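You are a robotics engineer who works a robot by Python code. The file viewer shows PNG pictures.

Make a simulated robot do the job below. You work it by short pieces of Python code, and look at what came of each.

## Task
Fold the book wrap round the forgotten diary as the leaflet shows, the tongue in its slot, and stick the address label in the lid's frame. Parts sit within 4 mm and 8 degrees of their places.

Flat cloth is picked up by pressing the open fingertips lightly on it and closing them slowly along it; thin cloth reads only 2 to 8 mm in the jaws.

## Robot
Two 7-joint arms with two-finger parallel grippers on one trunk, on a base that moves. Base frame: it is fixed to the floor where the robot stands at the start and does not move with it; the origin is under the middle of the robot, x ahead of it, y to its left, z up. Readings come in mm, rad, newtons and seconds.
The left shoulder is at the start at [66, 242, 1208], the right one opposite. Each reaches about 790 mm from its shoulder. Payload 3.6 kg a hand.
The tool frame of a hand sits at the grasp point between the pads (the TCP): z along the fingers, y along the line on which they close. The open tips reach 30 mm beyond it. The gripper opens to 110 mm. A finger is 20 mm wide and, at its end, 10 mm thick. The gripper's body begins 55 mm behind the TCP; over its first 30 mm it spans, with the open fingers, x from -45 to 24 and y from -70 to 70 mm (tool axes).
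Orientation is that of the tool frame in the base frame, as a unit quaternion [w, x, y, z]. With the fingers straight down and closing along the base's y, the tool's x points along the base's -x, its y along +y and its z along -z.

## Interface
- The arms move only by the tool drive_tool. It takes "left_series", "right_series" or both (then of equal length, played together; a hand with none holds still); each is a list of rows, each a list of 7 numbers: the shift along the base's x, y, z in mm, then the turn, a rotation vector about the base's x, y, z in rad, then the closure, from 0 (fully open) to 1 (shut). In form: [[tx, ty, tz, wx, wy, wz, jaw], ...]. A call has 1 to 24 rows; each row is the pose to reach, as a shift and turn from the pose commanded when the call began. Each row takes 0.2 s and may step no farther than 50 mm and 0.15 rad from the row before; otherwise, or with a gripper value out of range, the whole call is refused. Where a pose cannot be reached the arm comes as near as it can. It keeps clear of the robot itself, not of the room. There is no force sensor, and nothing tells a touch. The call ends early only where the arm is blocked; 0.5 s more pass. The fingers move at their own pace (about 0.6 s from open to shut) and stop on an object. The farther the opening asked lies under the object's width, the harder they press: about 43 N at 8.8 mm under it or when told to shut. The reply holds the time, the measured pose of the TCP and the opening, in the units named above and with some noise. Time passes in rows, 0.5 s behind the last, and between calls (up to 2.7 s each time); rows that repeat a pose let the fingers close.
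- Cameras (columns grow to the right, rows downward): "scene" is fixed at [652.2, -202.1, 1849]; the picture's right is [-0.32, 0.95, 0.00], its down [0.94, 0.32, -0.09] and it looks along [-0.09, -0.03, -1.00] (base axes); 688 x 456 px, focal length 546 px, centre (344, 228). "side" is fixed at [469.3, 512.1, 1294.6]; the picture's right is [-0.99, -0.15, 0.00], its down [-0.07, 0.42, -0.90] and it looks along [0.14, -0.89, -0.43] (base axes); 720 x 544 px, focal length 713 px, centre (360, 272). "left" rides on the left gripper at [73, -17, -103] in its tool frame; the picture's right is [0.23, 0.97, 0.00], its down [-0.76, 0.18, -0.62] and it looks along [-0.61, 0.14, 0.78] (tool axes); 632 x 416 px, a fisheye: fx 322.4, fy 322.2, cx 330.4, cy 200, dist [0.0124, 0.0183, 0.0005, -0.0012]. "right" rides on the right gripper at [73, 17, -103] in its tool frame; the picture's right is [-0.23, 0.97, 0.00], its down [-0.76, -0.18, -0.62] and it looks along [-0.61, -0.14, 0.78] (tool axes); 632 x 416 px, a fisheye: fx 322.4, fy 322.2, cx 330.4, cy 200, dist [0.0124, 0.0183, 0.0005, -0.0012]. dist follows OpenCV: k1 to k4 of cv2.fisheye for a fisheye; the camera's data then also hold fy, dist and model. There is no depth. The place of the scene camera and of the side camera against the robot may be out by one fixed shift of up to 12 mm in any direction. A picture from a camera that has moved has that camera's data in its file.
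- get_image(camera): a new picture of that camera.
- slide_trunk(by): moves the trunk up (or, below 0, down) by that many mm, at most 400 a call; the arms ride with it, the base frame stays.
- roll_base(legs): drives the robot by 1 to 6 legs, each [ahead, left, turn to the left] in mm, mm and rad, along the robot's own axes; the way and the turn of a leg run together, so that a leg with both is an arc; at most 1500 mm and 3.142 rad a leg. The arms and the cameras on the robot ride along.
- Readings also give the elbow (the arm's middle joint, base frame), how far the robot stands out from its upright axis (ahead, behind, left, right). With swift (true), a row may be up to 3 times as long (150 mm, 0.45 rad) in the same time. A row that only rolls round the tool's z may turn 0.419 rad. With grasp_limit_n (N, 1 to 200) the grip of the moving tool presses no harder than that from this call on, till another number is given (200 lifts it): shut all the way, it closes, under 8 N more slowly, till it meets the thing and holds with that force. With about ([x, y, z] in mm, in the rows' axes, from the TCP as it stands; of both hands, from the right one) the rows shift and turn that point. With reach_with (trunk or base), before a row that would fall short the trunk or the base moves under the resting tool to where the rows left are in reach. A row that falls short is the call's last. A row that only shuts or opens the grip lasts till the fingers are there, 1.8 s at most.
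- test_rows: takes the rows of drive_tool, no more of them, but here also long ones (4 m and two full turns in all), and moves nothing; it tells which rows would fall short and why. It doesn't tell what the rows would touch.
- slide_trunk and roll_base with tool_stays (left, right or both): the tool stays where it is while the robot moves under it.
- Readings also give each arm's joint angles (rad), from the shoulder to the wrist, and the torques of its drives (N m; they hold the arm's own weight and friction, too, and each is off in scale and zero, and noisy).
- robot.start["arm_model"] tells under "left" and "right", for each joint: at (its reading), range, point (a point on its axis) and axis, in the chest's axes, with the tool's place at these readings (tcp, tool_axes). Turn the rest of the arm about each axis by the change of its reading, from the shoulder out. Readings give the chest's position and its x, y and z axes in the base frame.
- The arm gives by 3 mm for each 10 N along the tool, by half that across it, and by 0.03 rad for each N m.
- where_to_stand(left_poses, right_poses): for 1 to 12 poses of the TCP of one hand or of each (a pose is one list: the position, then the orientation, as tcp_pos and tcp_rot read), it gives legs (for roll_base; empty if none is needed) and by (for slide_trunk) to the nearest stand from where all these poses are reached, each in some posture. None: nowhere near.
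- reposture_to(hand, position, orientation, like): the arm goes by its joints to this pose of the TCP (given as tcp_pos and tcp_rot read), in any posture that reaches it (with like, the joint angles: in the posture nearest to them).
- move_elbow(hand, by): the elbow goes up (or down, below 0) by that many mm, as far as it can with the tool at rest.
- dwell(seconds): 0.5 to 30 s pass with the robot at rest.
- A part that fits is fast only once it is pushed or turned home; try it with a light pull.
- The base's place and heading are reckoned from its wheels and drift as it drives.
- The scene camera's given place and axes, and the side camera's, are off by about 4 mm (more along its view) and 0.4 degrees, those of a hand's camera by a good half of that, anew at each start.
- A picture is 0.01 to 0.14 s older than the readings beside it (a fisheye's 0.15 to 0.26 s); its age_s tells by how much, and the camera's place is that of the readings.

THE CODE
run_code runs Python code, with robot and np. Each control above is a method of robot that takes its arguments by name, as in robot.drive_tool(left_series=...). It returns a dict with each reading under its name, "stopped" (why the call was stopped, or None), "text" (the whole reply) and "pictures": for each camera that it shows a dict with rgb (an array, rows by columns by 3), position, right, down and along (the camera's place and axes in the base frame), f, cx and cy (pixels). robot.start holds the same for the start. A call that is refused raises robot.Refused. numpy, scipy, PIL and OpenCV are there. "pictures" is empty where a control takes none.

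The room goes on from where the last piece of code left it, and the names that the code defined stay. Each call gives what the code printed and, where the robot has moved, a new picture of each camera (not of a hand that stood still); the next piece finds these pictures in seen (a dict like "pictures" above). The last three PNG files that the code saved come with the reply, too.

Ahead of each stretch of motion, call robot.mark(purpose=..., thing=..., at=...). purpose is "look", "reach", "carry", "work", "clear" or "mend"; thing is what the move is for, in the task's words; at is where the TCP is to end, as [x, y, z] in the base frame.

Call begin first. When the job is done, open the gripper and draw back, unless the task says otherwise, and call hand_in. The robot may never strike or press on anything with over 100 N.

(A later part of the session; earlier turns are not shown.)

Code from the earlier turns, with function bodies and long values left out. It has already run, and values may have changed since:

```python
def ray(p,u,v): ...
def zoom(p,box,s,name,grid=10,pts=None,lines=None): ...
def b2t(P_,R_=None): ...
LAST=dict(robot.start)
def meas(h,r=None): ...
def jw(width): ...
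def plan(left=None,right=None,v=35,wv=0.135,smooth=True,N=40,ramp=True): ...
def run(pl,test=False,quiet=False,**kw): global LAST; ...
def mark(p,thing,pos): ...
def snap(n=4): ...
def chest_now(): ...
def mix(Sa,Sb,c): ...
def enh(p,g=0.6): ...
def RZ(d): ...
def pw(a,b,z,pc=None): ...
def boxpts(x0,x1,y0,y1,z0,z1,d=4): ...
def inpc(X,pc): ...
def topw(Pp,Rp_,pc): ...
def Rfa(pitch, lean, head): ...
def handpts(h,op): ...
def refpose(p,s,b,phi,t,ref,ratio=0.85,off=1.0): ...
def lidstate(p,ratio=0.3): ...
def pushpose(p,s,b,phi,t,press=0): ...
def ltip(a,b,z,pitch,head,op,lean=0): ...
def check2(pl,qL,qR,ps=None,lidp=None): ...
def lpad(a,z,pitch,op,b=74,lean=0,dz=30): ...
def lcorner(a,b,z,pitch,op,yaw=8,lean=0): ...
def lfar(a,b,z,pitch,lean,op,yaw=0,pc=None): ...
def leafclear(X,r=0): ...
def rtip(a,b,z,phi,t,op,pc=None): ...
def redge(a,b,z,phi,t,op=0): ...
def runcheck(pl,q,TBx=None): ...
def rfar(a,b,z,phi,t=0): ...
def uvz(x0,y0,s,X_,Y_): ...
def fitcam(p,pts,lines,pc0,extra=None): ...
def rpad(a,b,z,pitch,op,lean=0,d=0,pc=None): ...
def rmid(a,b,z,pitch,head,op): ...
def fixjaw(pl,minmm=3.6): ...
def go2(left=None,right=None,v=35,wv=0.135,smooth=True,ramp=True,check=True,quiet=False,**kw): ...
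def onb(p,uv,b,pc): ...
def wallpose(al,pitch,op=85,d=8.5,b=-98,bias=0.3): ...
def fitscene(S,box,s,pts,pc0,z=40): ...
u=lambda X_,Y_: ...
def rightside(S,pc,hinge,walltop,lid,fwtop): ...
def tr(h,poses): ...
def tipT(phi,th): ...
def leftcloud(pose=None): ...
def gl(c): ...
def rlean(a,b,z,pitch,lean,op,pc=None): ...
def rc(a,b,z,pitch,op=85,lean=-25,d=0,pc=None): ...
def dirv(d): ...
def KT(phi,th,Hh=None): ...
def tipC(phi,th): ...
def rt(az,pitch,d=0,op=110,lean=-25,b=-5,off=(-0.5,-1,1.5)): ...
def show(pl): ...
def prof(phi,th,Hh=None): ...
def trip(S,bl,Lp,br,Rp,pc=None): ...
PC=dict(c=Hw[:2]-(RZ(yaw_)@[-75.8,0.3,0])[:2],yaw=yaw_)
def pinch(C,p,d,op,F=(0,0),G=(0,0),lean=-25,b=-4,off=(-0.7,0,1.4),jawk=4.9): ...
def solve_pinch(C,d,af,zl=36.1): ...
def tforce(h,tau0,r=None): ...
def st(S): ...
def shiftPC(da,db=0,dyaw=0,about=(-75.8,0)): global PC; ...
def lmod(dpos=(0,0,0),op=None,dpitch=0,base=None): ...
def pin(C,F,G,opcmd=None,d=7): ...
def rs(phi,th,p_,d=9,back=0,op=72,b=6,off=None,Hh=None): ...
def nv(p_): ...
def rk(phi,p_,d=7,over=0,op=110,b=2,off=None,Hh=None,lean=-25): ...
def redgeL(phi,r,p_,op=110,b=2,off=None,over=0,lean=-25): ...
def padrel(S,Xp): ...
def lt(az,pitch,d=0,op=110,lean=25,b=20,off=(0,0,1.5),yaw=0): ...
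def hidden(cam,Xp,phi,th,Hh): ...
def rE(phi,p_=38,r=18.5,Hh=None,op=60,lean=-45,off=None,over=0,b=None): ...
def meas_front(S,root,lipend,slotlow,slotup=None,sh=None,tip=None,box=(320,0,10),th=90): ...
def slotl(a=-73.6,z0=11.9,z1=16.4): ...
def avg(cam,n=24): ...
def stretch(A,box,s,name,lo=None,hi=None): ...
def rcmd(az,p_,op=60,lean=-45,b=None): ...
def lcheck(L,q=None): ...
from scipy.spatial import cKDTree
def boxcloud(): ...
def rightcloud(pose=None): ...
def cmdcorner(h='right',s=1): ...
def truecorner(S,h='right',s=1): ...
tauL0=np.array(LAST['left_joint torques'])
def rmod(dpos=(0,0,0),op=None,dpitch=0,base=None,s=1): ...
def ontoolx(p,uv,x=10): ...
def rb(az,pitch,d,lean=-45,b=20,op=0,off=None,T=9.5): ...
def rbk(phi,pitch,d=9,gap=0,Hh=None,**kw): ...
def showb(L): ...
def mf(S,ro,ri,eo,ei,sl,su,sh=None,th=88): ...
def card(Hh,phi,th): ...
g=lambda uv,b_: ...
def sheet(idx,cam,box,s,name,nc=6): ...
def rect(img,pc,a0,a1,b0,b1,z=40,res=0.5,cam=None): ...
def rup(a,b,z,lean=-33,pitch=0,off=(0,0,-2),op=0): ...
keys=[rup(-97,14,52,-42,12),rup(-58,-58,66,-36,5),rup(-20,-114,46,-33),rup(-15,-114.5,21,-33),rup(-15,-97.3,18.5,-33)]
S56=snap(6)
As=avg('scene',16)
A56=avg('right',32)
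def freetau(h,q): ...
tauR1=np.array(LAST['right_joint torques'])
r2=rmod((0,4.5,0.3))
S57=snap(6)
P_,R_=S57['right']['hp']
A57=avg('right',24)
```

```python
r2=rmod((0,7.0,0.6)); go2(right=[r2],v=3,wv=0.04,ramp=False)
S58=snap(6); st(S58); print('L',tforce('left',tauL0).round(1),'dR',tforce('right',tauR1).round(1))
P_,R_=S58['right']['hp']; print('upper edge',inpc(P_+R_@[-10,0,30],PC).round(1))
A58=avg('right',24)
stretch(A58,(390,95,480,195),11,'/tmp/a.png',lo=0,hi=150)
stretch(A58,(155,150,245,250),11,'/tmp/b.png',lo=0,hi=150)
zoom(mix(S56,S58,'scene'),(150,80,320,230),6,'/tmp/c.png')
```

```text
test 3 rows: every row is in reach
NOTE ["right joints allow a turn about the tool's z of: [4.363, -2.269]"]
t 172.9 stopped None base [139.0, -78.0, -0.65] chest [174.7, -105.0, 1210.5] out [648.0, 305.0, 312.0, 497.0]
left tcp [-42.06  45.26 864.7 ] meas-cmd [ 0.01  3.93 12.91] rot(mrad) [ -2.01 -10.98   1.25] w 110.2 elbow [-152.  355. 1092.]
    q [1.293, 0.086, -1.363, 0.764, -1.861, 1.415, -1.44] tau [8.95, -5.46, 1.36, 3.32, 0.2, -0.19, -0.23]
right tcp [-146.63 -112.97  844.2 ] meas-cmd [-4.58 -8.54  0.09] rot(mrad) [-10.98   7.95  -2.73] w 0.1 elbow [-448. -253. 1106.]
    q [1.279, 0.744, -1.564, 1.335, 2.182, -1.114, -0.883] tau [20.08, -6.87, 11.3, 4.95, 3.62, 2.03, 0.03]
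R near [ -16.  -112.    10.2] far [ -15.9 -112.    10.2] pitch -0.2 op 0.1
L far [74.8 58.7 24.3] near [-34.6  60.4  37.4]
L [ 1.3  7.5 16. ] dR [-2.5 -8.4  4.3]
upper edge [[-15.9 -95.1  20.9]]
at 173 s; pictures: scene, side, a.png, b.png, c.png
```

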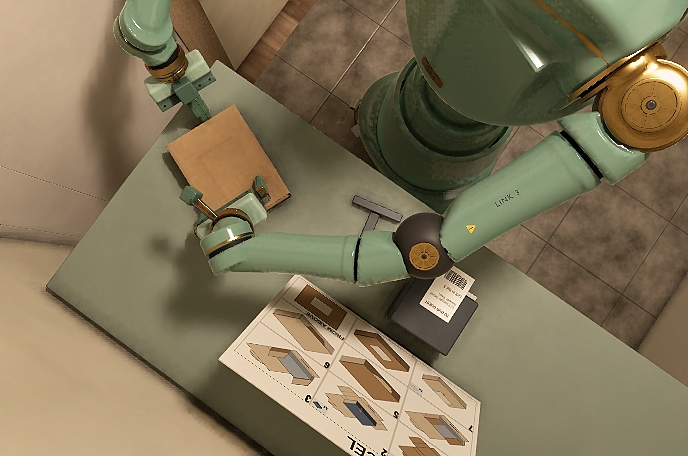

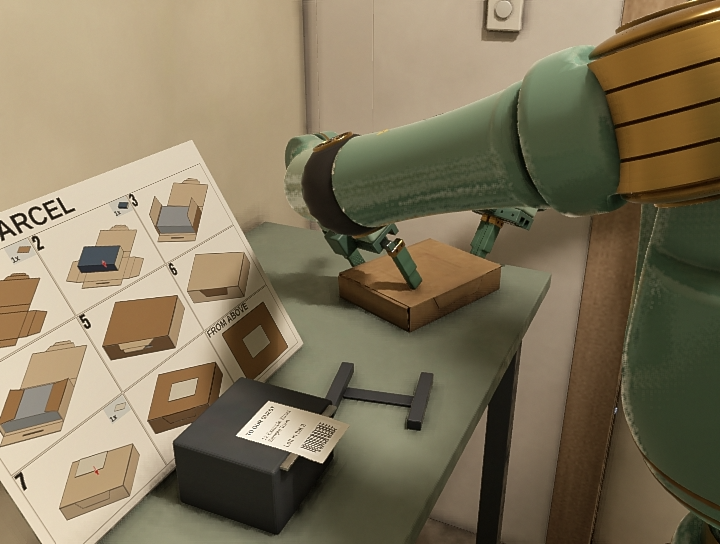

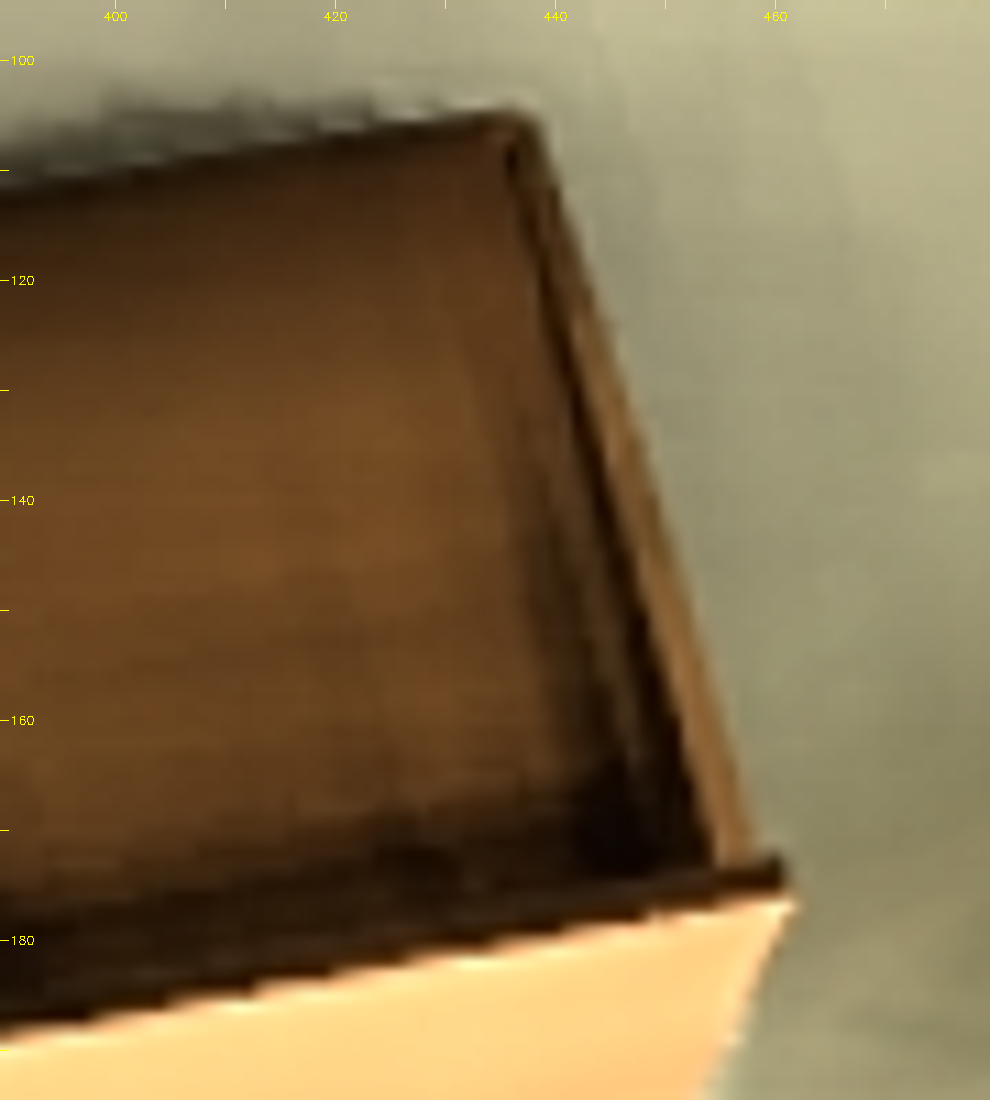

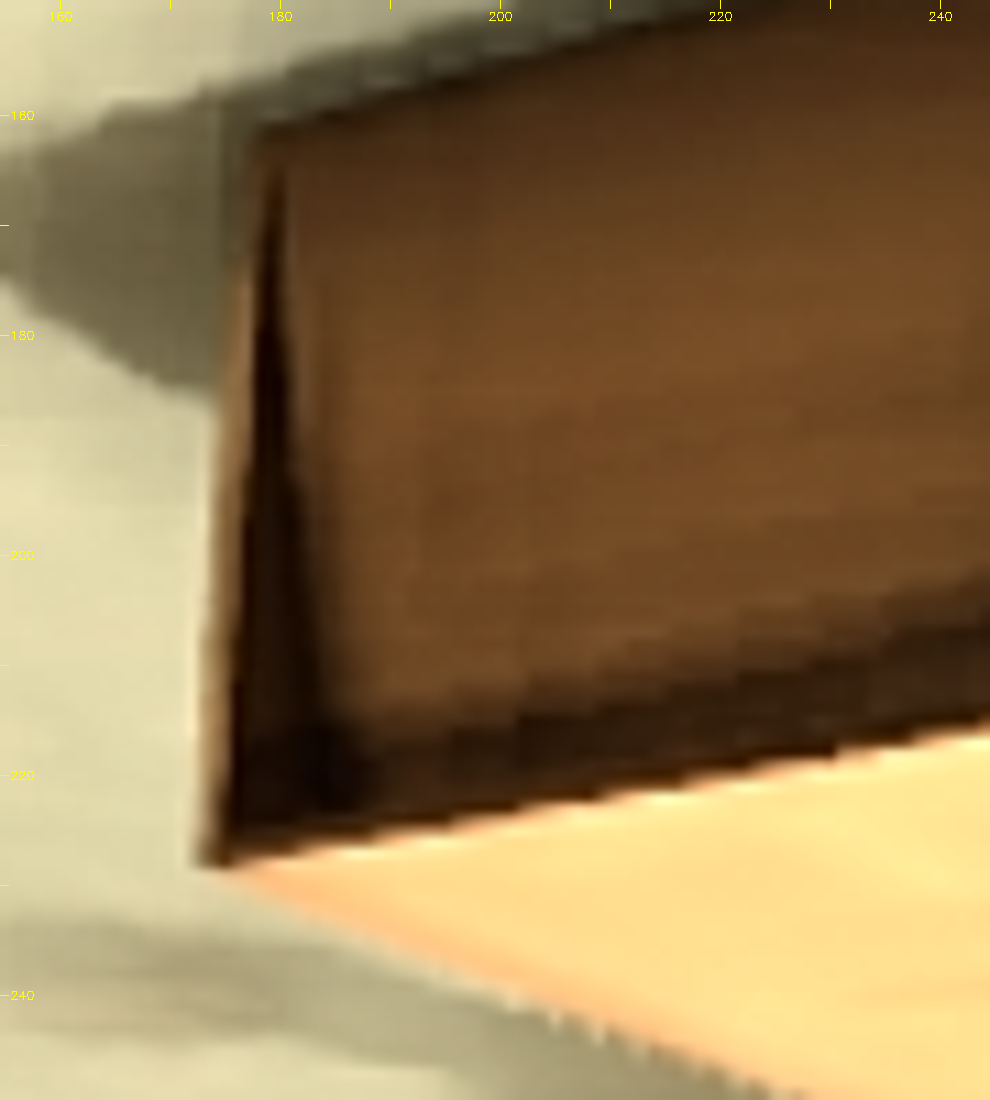

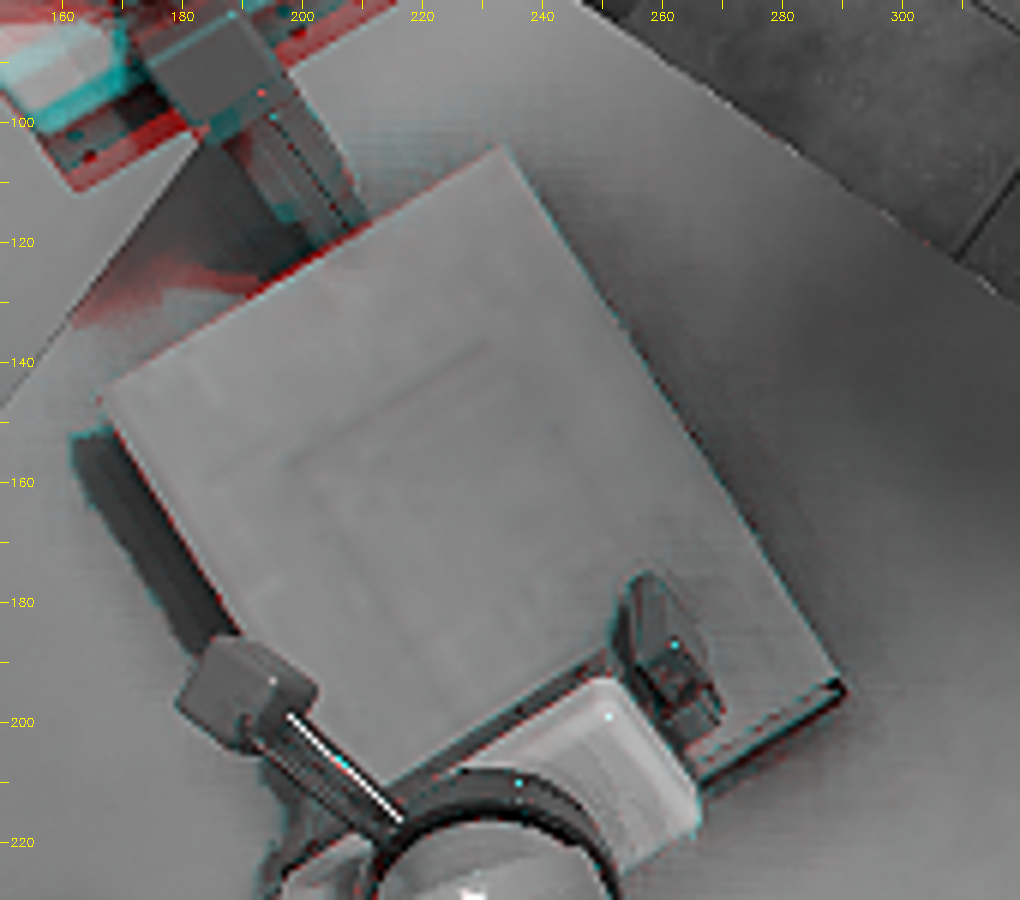

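```python
def fitwall(S,lidF,lidB,botF,botB,eF,eB):
    p=S['right']
    pcx,dz=fitcam(p,[((-74.5,-99.3,40.5),lidF),((75.0,-99.3,40.5),lidB),((-73.6,-99.3,0),botF),((74.4,-99.3,0),botB)],[],PC)
    def ona(uv,a):
        n=RZ(pcx['yaw'])@[1,0,0]; d=ray(p,*uv); o=p['position']; return inpc(o+d*((pw(a,0,0,pcx)-o)@n)/(d@n),pcx)[0]-[0,0,dz]
    for nm,E,a in [('front',eF,-71.7),('back',eB,71.7)]:
        X=np.array([ona(uv,a) for uv in E]); print(nm,X.round(1).tolist(),'w %.1f'%(90+np.degrees(np.arctan2(X[-1,1]-X[0,1],X[-1,2]-X[0,2]))))
    P_,R_=p['hp']; print('finger edge',(inpc(P_+R_@[-10,0,30],pcx)[0]-[0,0,dz]).round(1)); return pcx,dz
fitwall(S56,(457.3,182.3),(179,232.5),(435,112.7),(182.5,167.3),[(432.3,117),(451.7,176)],[(183.8,172),(180.5,225)])
fitwall(S57,(460.8,180.5),(177.5,231.5),(437.3,109.8),(181.5,164.8),[(435.3,114),(452,176.5)],[(183.5,168),(183.3,226.5)])
pc58,dz58=fitwall(S58,(462,176.5),(172.3,228.3),(438,104.5),(177.3,161.3),[(435.3,109),(448.5,166)],[(180.3,166),(184.3,214)])
```

```text
da,db,dz,dyaw [ 0.27  0.02 -4.45 -0.26] res [ 0.1  0.3  0.1 -0.  -0.2 -0.2 -0.  -0.1 -0.1]
front [[-71.7, -98.6, 2.1], [-71.7, -102.6, 37.9]] w 83.7
back [[71.7, -101.3, 4.7], [71.7, -102.5, 37.4]] w 87.9
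finger edge [ -16.7 -102.8   24.6]
da,db,dz,dyaw [ 1.02  1.39 -4.17 -0.27] res [-0.1  0.1  0.1 -0.3  0.1 -0.1 -0.2  0.3 -0.1]
front [[-71.7, -99.5, 2.5], [-71.7, -96.0, 36.5]] w 95.9
back [[71.7, -100.5, 3.1], [71.7, -98.4, 38.1]] w 93.4
finger edge [ -15.6 -100.    24.5]
da,db,dz,dyaw [ 0.13  0.54 -4.08 -0.25] res [ 0.1 -0.2  0.2  0.1 -0.1  0.2 -0.3  0.  -0.1]
front [[-71.7, -98.7, 2.0], [-71.7, -90.8, 30.9]] w 105.3
back [[71.7, -99.3, 3.7], [71.7, -92.9, 31.0]] w 103.1
finger edge [-15.6 -95.7  25. ]
at 173 s; pictures: none, as the robot has not moved
```

```python
r1=rmod((0,3.6,0.2)); r2=rup(-15,-97.5,21,-27); r3=rup(-12,-98.7,21,-5)
Lh=lmod(); La=lmod((0,0.8,5)); Lb=lmod((2.5,1.5,13.5))
pl=fixjaw(plan(left=[Lh,Lh,La,Lb],right=[r1,r2,rup(-13.5,-98.5,21,-16),r3],v=[2.5,7,12,10],wv=0.12,ramp=False))
TL=leftcloud((*b2t(*meas('left')),0)); ch=chest_now()
q=runcheck(pl,np.array(LAST['right_joint angles']))
for P_,R_,j in pl['right']: print(inpc(P_+R_@[-10,0,30],PC)[0].round(1))
if run(pl,test=True):
    mark('work','book wrap: right side wall',r3[0]); run(pl)
    S59=snap(6); st(S59); print('L',tforce('left',tauL0).round(1))
    P_,R_=S59['right']['hp']; print('upper edge',inpc(P_+R_@[-10,0,30],PC).round(1))
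    A=avg('side',16); stretch(A,(330,215,530,340),7,'/tmp/a.png',lo=0,hi=170)
    zoom(enh(S59['right']),(0,0,632,416),2,'/tmp/b.png')
    zoom(mix(S56,S59,'scene'),(150,80,320,230),6,'/tmp/c.png')
```

```text
op 0 [-15. -92.  16.] f-box 0.1 b-box 61 table 12 75 L 129 0.0 [ 1.28  0.72 -1.56  1.33  2.18 -1.1  -0.88] [-446. -248. 1104.] [-179. -199. 1003.]
op 0 [-15. -94.  16.] f-box 0.2 b-box 63 table 12 78 L 131 0.0 [ 1.29  0.72 -1.58  1.34  2.15 -1.11 -0.85] [-444. -248. 1108.] [-178. -195. 1007.]
op 0 [ -15. -102.   17.] f-box 0.2 b-box 67 table 13 81 L 138 0.0 [ 1.31  0.73 -1.6   1.35  2.13 -1.12 -0.81] [-444. -250. 1113.] [-178. -196. 1012.]
op 0 [ -15. -107.   19.] f-box 0.7 b-box 70 table 16 87 L 143 0.0 [ 1.36  0.72 -1.64  1.38  2.07 -1.15 -0.72] [-439. -250. 1121.] [-174. -187. 1022.]
op 0 [ -14. -108.   20.] f-box 0.2 b-box 69 table 18 94 L 138 0.0 [ 1.42  0.68 -1.7   1.4   1.99 -1.2  -0.58] [-425. -244. 1132.] [-165. -166. 1032.]
op 0 [ -13. -109.   21.] f-box 0.1 b-box 69 table 20 100 L 124 0.0 [ 1.47  0.63 -1.76  1.4   1.94 -1.27 -0.46] [-410. -236. 1142.] [-155. -144. 1039.]
op 0 [ -12. -109.   22.] f-box 0.2 b-box 69 table 22 106 L 108 0.0 [ 1.51  0.57 -1.82  1.4   1.91 -1.34 -0.34] [-394. -225. 1150.] [-146. -122. 1044.]
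[-15.  -83.4  21.4]
[-15.  -85.6  21.5]
[-15.  -92.9  22.2]
[-14.9 -98.1  22.9]
[-13.8 -98.4  23. ]
[-12.9 -98.7  23. ]
[-12.  -98.7  23. ]
test 7 rows: every row is in reach
NOTE ["left joints allow a turn about the tool's z of: [1.571, -4.538]", "right joints allow a turn about the tool's z of: [3.665, -2.618]"]
t 174.8 stopped None base [138.9, -78.0, -0.65] chest [177.0, -104.0, 1210.3] out [649.0, 305.0, 318.0, 462.0]
left tcp [-41.73  43.8  869.6 ] meas-cmd [-2.53  1.98  4.31] rot(mrad) [ -8.29 -21.97   2.87] w 110.2 elbow [-152.  358. 1091.]
    q [1.3, 0.099, -1.365, 0.803, -1.868, 1.408, -1.412] tau [16.88, -1.22, 5.66, 2.91, 0.4, -0.11, -0.03]
right tcp [-140.11 -107.17  854.8 ] meas-cmd [-0.58 -0.95 -0.21] rot(mrad) [ 1.01  1.49 -1.  ] w 0.1 elbow [-395. -227. 1152.]
    q [1.522, 0.576, -1.827, 1.407, 1.915, -1.339, -0.339] tau [22.64, 0.87, 9.5, -0.15, 0.16, -0.01, 0.01]
R near [ -12.4 -119.2   20.9] far [ -12.3 -119.2   20.9] pitch -0.2 op 0.1
L far [76.1 57.2 29.8] near [-33.4  58.7  41.5]
L [ 0.5 -1.4  0.1]
upper edge [[-12.3 -99.3  22.6]]
at 175 s; pictures: scene, right, left, side, a.png, b.png, c.png
```

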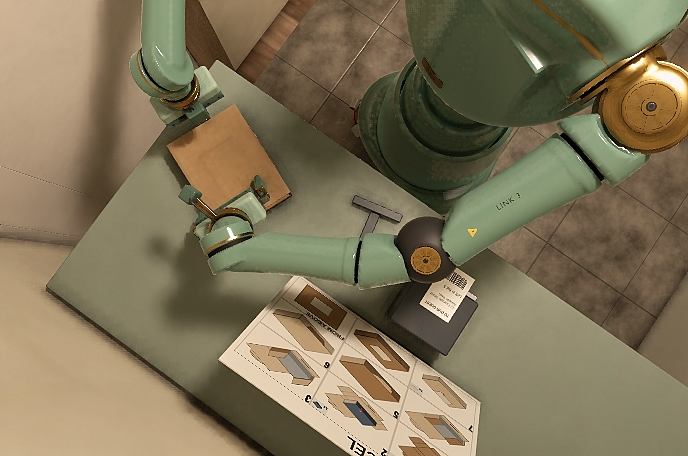

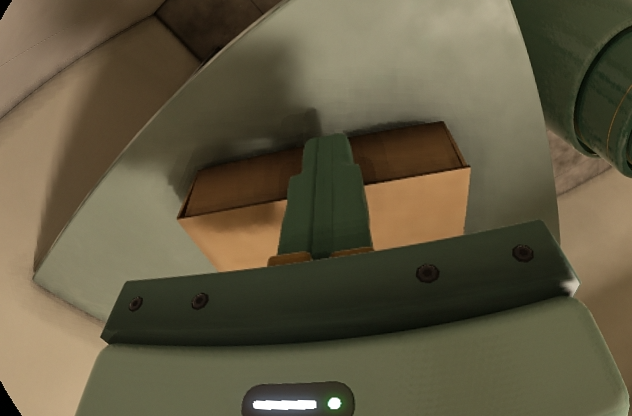

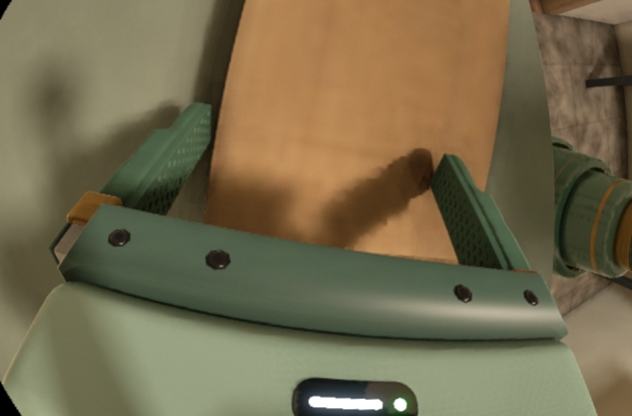

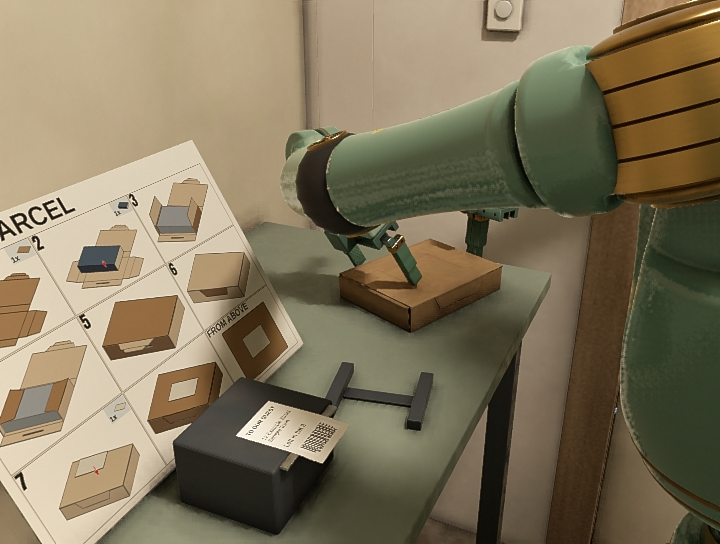

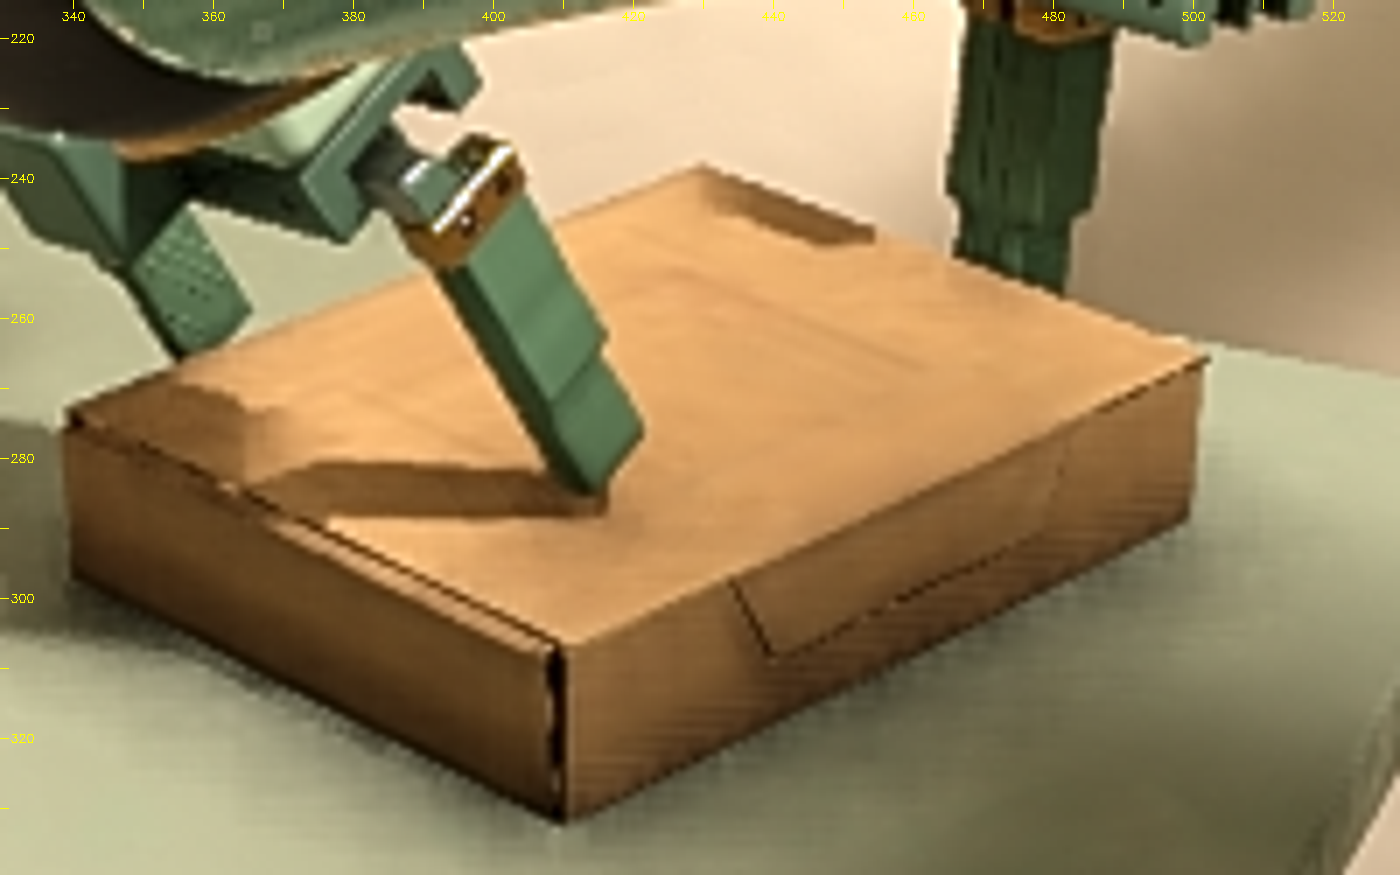

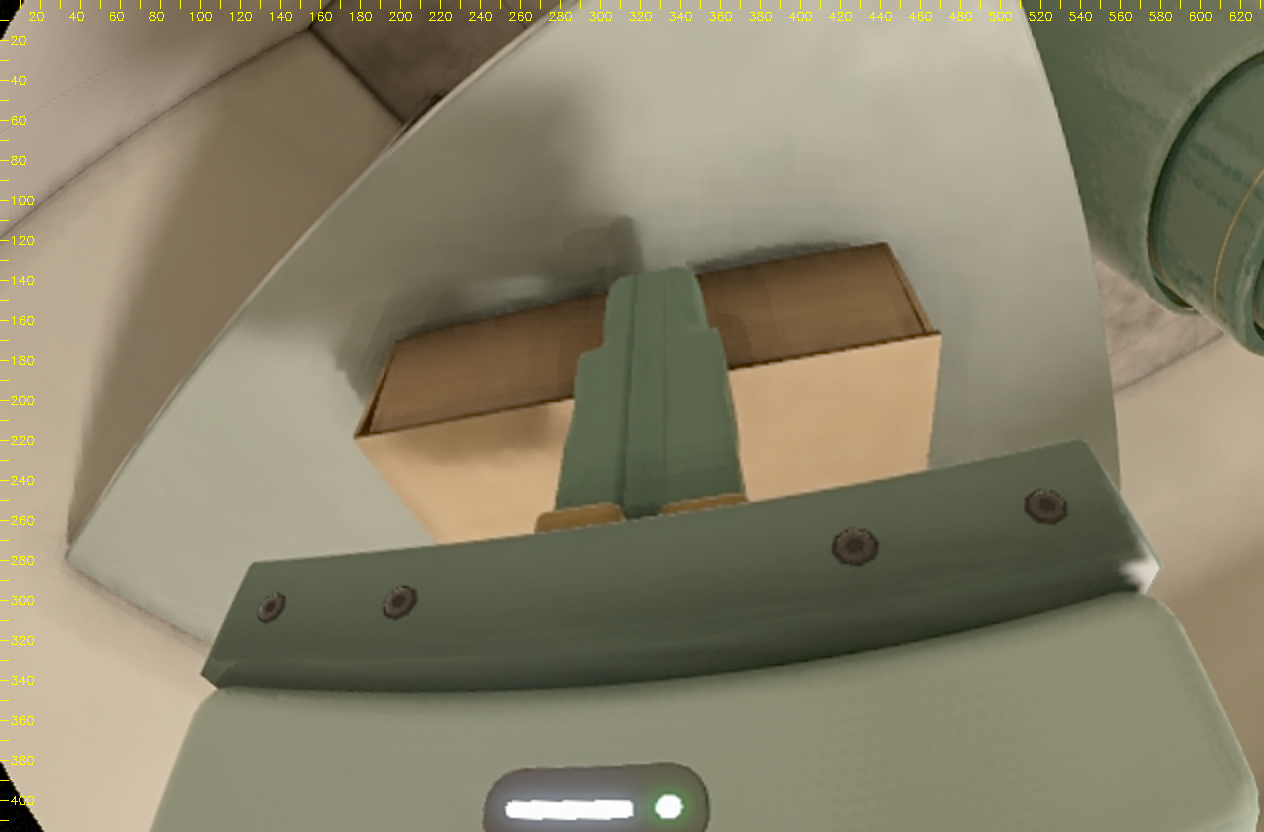

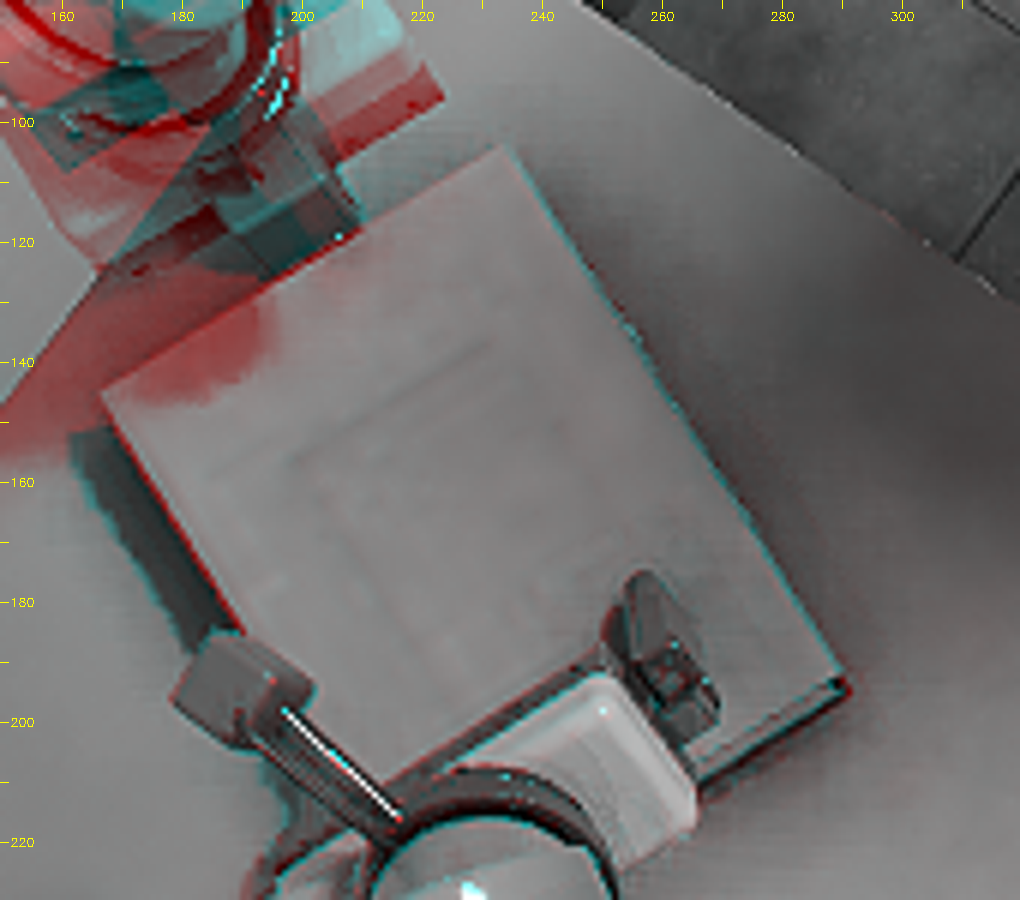

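```python
shiftPC(-0.5,1.0,0)
def lup(a,b,z,lean=15,pitch=0,op=70,off=(-3,1,4.8)):
    R_=Rfa(pitch-1.2,lean,270); return (*topw(np.array([a,b,z])-np.array(off)-R_@[10,0,30],R_,PC),jw(op))
keys=[lup(16,100,55,26,-4,108),lup(-6,113,40,18,0,76),lup(-12,109,25.5,15,0,70),lup(-12,88.5,24.5,15,0,70)]
pl=fixjaw(plan(left=keys,v=[25,22,14,7],wv=0.12))
TR=rightcloud(); ch=chest_now(); TB=cKDTree(np.vstack([boxpts(-75.5,75,-101,101,-3,37,1.5),boxpts(-72,72,100,103,20,34,1.5)]))
lcheck([(P_+RZ(PC['yaw'])@[-3,1,4.8],R_,j) for P_,R_,j in pl['left']]); run(pl,test=True)
```

```text
op 110 [21. 61. 44.] f-box 0.8 b-box 65 tab 32 88 R 119 leaf 73 67 0.0 [ 1.31  0.12 -1.37  0.81 -1.86  1.44 -1.42] [-148.  365. 1094.]
op 110 [20. 85. 49.] f-box 1.1 b-box 82 tab 38 95 R 141 leaf 63 57 0.0 [ 1.31  0.2  -1.38  0.92 -1.88  1.44 -1.39] [-140.  390. 1096.]
op 110 [ 15. 110.  50.] f-box 11.5 b-box 96 tab 42 102 R 159 leaf 45 55 0.0 [ 1.32  0.29 -1.4   1.05 -1.92  1.44 -1.33] [-133.  416. 1098.]
op 85 [ -1. 122.  41.] f-box 12.6 b-box 94 tab 37 104 R 155 leaf 49 76 0.0 [ 1.32  0.35 -1.45  1.21 -2.03  1.42 -1.19] [-131.  434. 1099.]
op 70 [-10. 121.  29.] f-box 8.5 b-box 82 tab 26 97 R 144 leaf 56 88 0.0 [ 1.32  0.34 -1.49  1.25 -2.09  1.42 -1.12] [-132.  431. 1098.]
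op 70 [-13. 116.  22.] f-box 2.9 b-box 73 tab 20 92 R 134 leaf 63 95 0.0 [ 1.32  0.31 -1.51  1.24 -2.12  1.43 -1.09] [-133.  423. 1097.]
op 70 [-13. 109.  22.] f-box 0.1 b-box 71 tab 20 92 R 127 leaf 69 99 0.0 [ 1.32  0.29 -1.52  1.23 -2.12  1.42 -1.09] [-134.  417. 1096.]
op 70 [-12. 102.  22.] f-box 0.2 b-box 69 tab 19 92 R 120 leaf 76 103 0.0 [ 1.32  0.27 -1.52  1.21 -2.12  1.42 -1.08] [-135.  411. 1096.]
op 70 [-12.  98.  22.] f-box 0.2 b-box 68 tab 19 92 R 117 leaf 80 105 0.0 [ 1.32  0.26 -1.52  1.2  -2.12  1.42 -1.08] [-136.  408. 1096.]
test 9 rows: every row is in reach
at 175 s; pictures: scene, side
```

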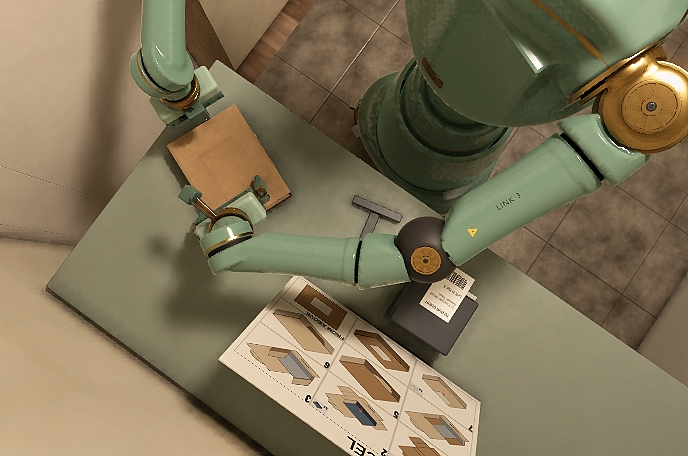

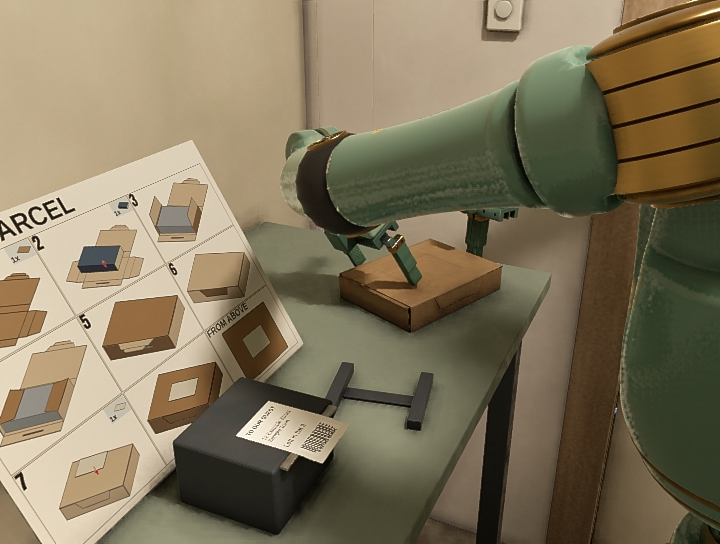

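```python
keys=[lup(22,98,60,26,-4,108),lup(-6,114,41,18,0,76),lup(-12,110,25.5,15,0,70),lup(-12,88.5,24.5,15,0,70)]
mark('work','book wrap: left side wall',keys[-1][0])
tauR2=np.array(LAST['right_joint torques'])
go2(left=keys,v=[25,22,14,7],wv=0.12)
S60=snap(6); st(S60); print('dR',tforce('right',tauR2).round(1))
P_,R_=S60['left']['hp']; print('left upper edges',inpc(P_+R_@[10,35,30],PC).round(1),inpc(P_+R_@[10,-35,30],PC).round(1))
P_,R_=S60['right']['hp']; print('right upper edge',inpc(P_+R_@[-10,0,30],PC).round(1))
A=avg('side',16); stretch(A,(330,215,530,340),7,'/tmp/a.png',lo=0,hi=170)
zoom(enh(S60['left']),(0,0,632,416),2,'/tmp/b.png')
zoom(mix(S59,S60,'scene'),(150,80,320,250),6,'/tmp/c.png')
```

```text
test 10 rows: every row is in reach
NOTE ["left joints allow a turn about the tool's z of: [1.92, -4.363]"]
t 177.0 stopped None base [139.1, -77.9, -0.65] chest [176.7, -103.8, 1209.6] out [593.0, 305.0, 368.0, 462.0]
left tcp [-55.85 100.11 854.1 ] meas-cmd [1.62 5.2  5.02] rot(mrad) [ -1.38 -28.06   2.14] w 70.3 elbow [-137.  413. 1096.]
    q [1.318, 0.281, -1.513, 1.229, -2.155, 1.417, -1.063] tau [15.96, -6.03, 7.96, 4.04, 0.99, -0.7, 0.04]
right tcp [-139.89 -108.26  854.9 ] meas-cmd [-0.36 -2.03 -0.11] rot(mrad) [-3.05  5.9  -0.89] w 0.1 elbow [-395. -227. 1152.]
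    q [1.518, 0.578, -1.829, 1.401, 1.915, -1.34, -0.342] tau [22.46, -1.68, 10.74, 0.98, 1.0, 0.94, 0.07]
R near [ -11.  -121.5   20.7] far [ -10.9 -121.5   20.7] pitch -0.2 op 0.1
L far [ 26.1 112.7  19.7] near [-44.2 112.6  19.3]
dR [-0.5 -5.2  0.6]
left upper edges [[-44.   93.2  24.4]] [[26.  93.4 24.8]]
right upper edge [[ -10.9 -101.6   22.3]]
at 177 s; pictures: scene, left, side, a.png, b.png, c.png
```

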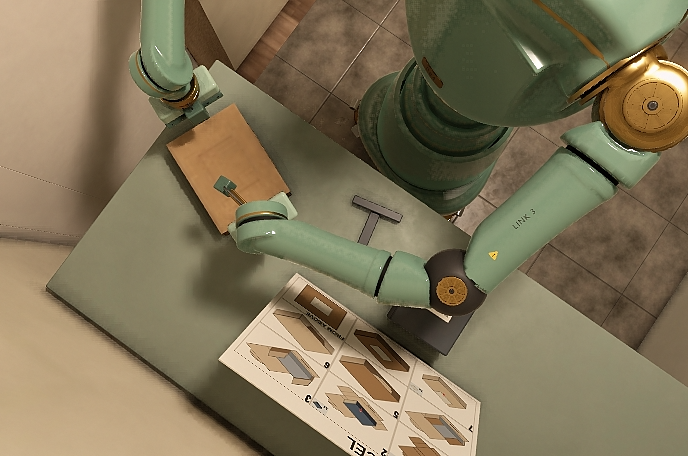

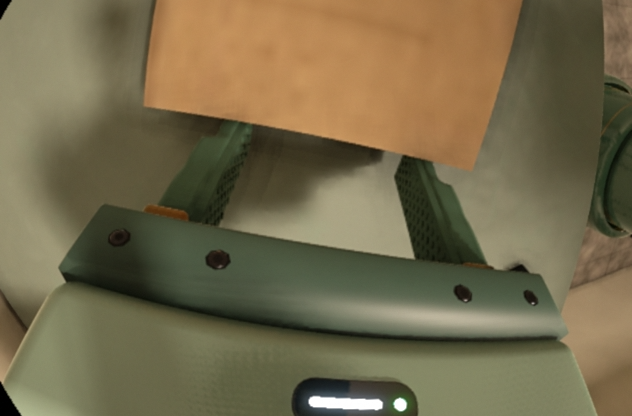

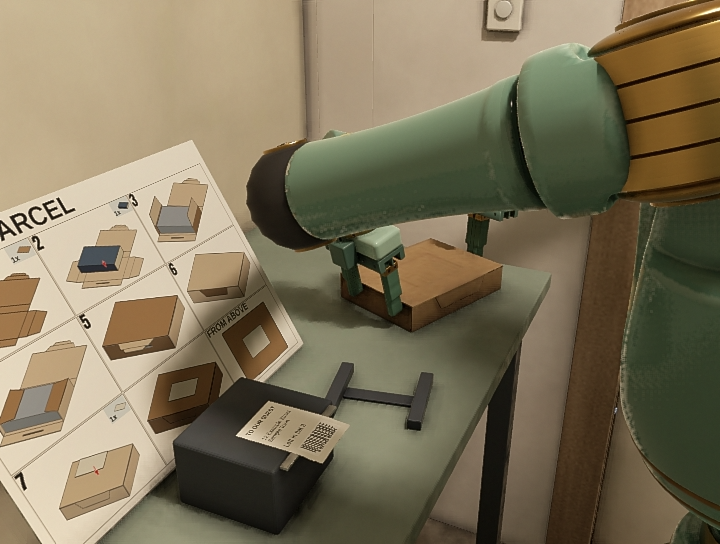

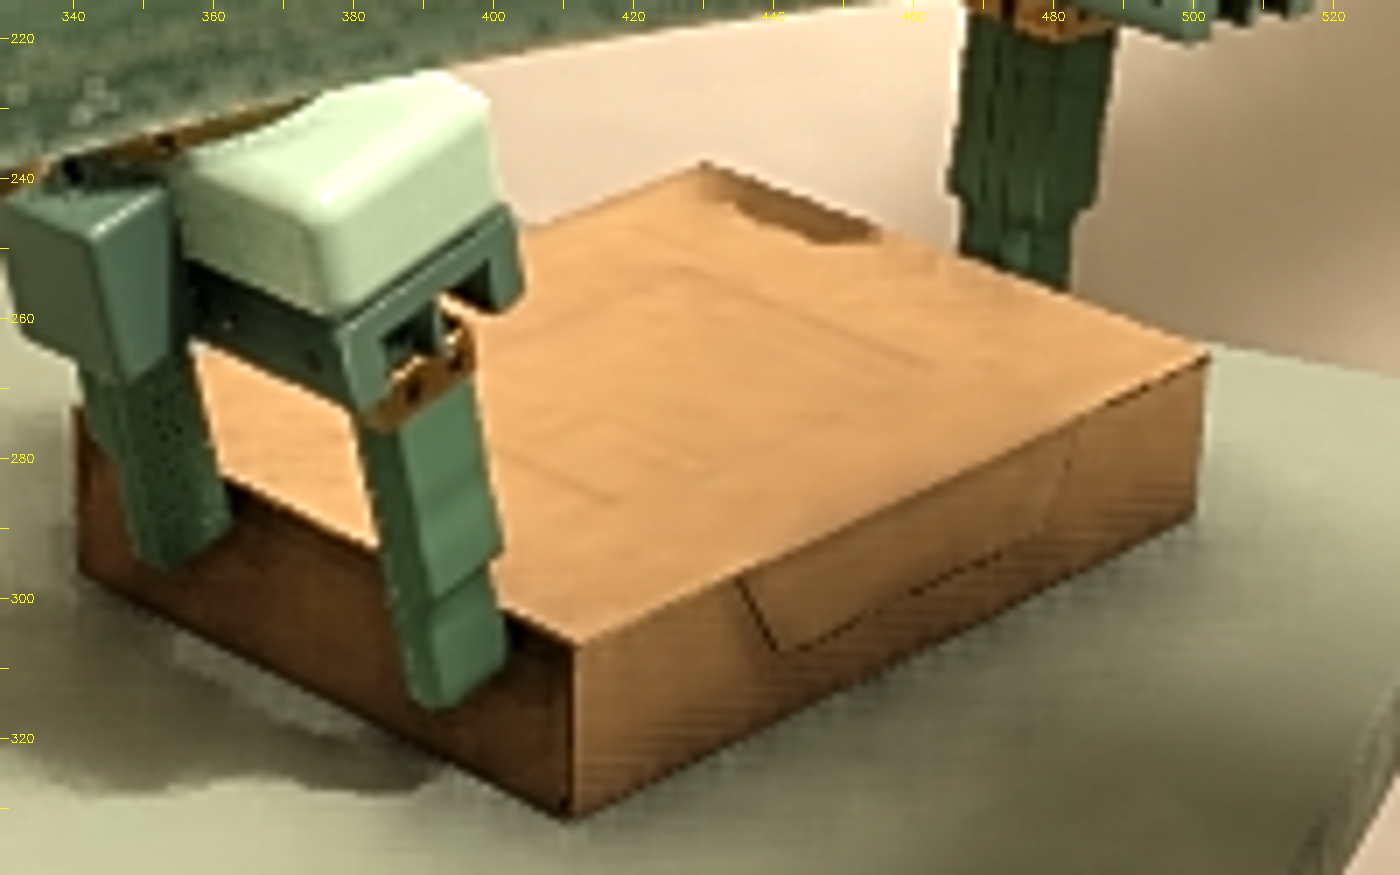

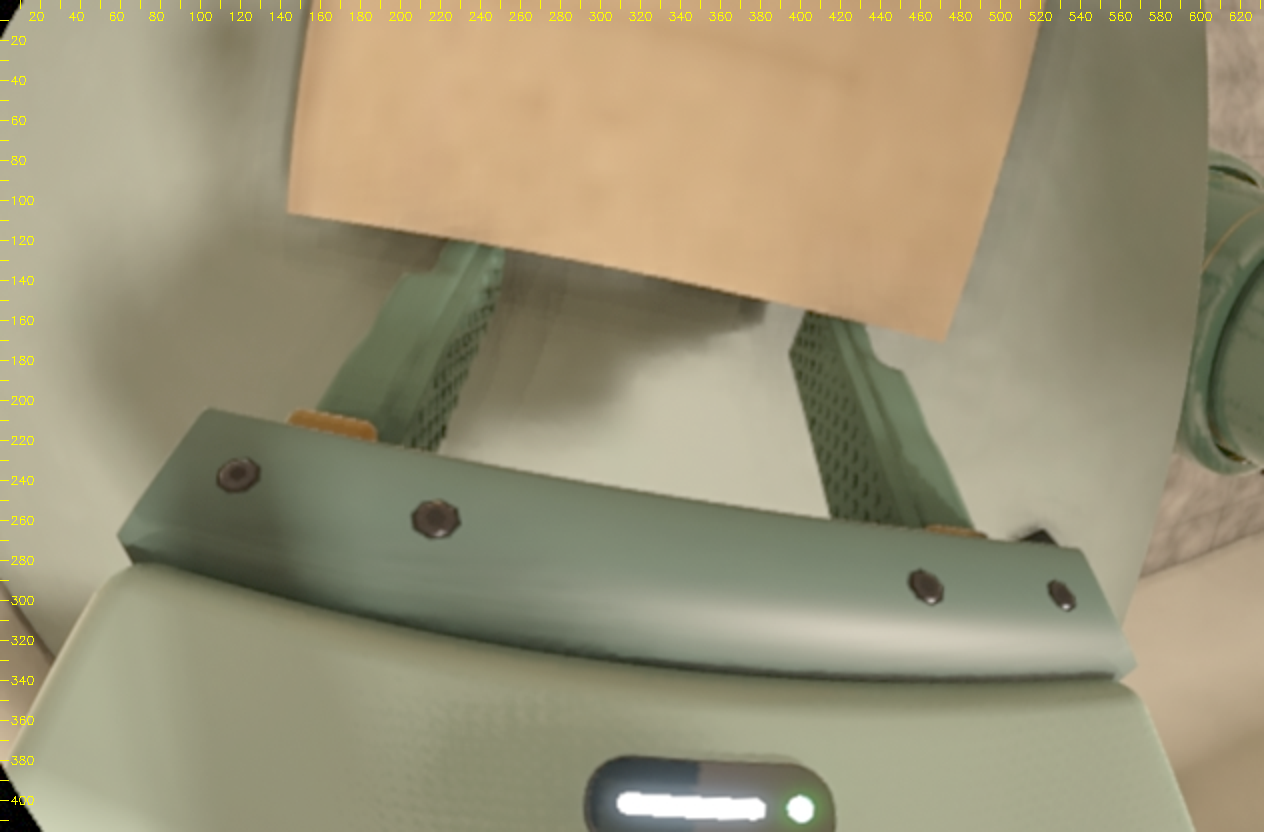

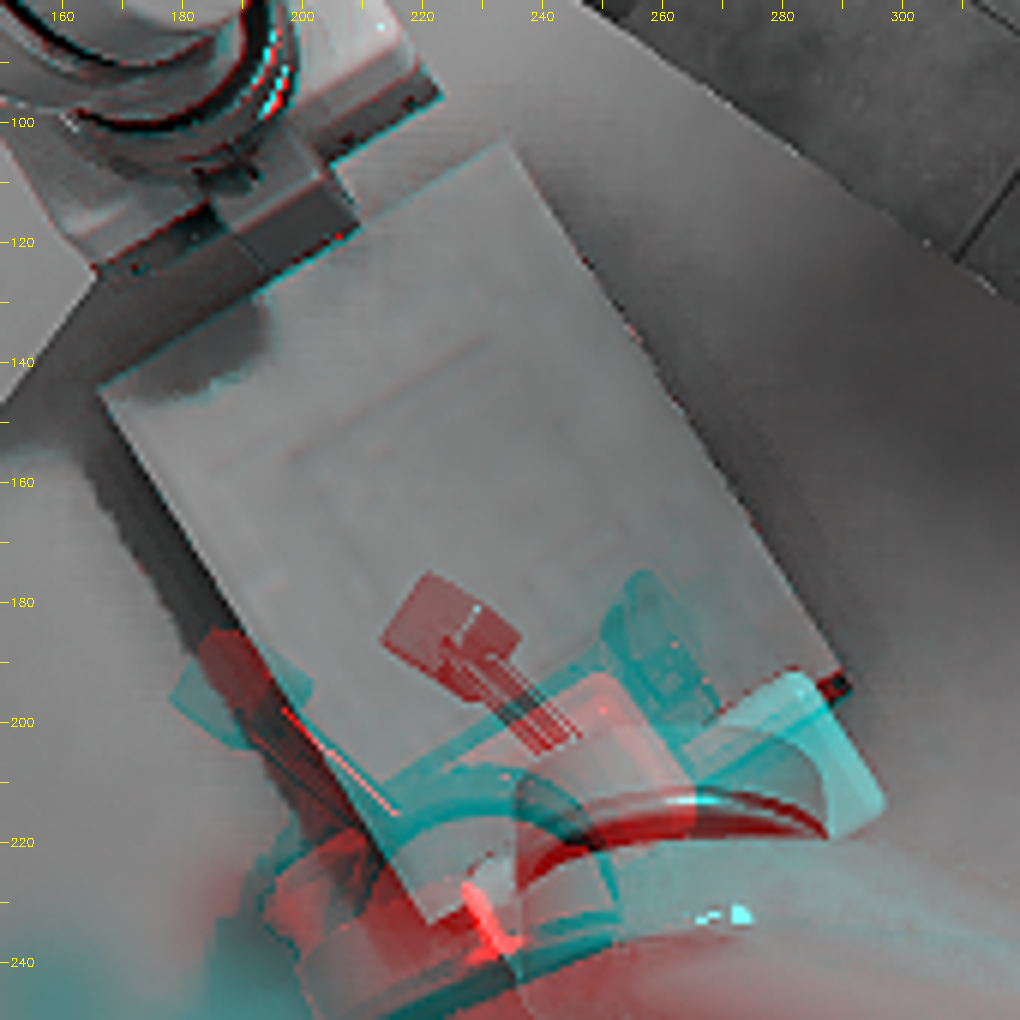

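```python
p=S60['left']
pc60,dz60=fitcam(p,[((75,99.3,40.5),(143.8,106.3)),((-74.8,99.3,40.5),(471.3,170.3))],[(((75,99,40.5),(75,-50,40.5)),(153.5,0)),(((-74.8,99,40.5),(-74.8,-50,40.5)),(521.5,0))],PC)
P_,R_=p['hp']
for s in (1,-1): print((inpc(P_+R_@[10,s*40,30],pc60)[0]-[0,0,dz60]).round(1),(inpc(P_+R_@[10,s*40,19],pc60)[0]-[0,0,dz60]).round(1))
A=avg('side',48); stretch(A,(334,266,368,304),28,'/tmp/a.png',lo=5,hi=90); stretch(A,(385,296,419,336),28,'/tmp/b.png',lo=5,hi=110)
A60=avg('right',24); stretch(A60,(165,110,480,230),4.5,'/tmp/c.png',lo=0,hi=150)
```

```text
da,db,dz,dyaw [ 0.26 -3.06 -4.54  0.35] res [-1.3  0.1  0.4 -0.1  1.2 -0.3  0.1]
[-48.7  96.6  28.9] [-48.7  99.4  39.5]
[31.3 96.3 29.3] [31.3 99.  40. ]
at 177 s; pictures: a.png, b.png, c.png
```

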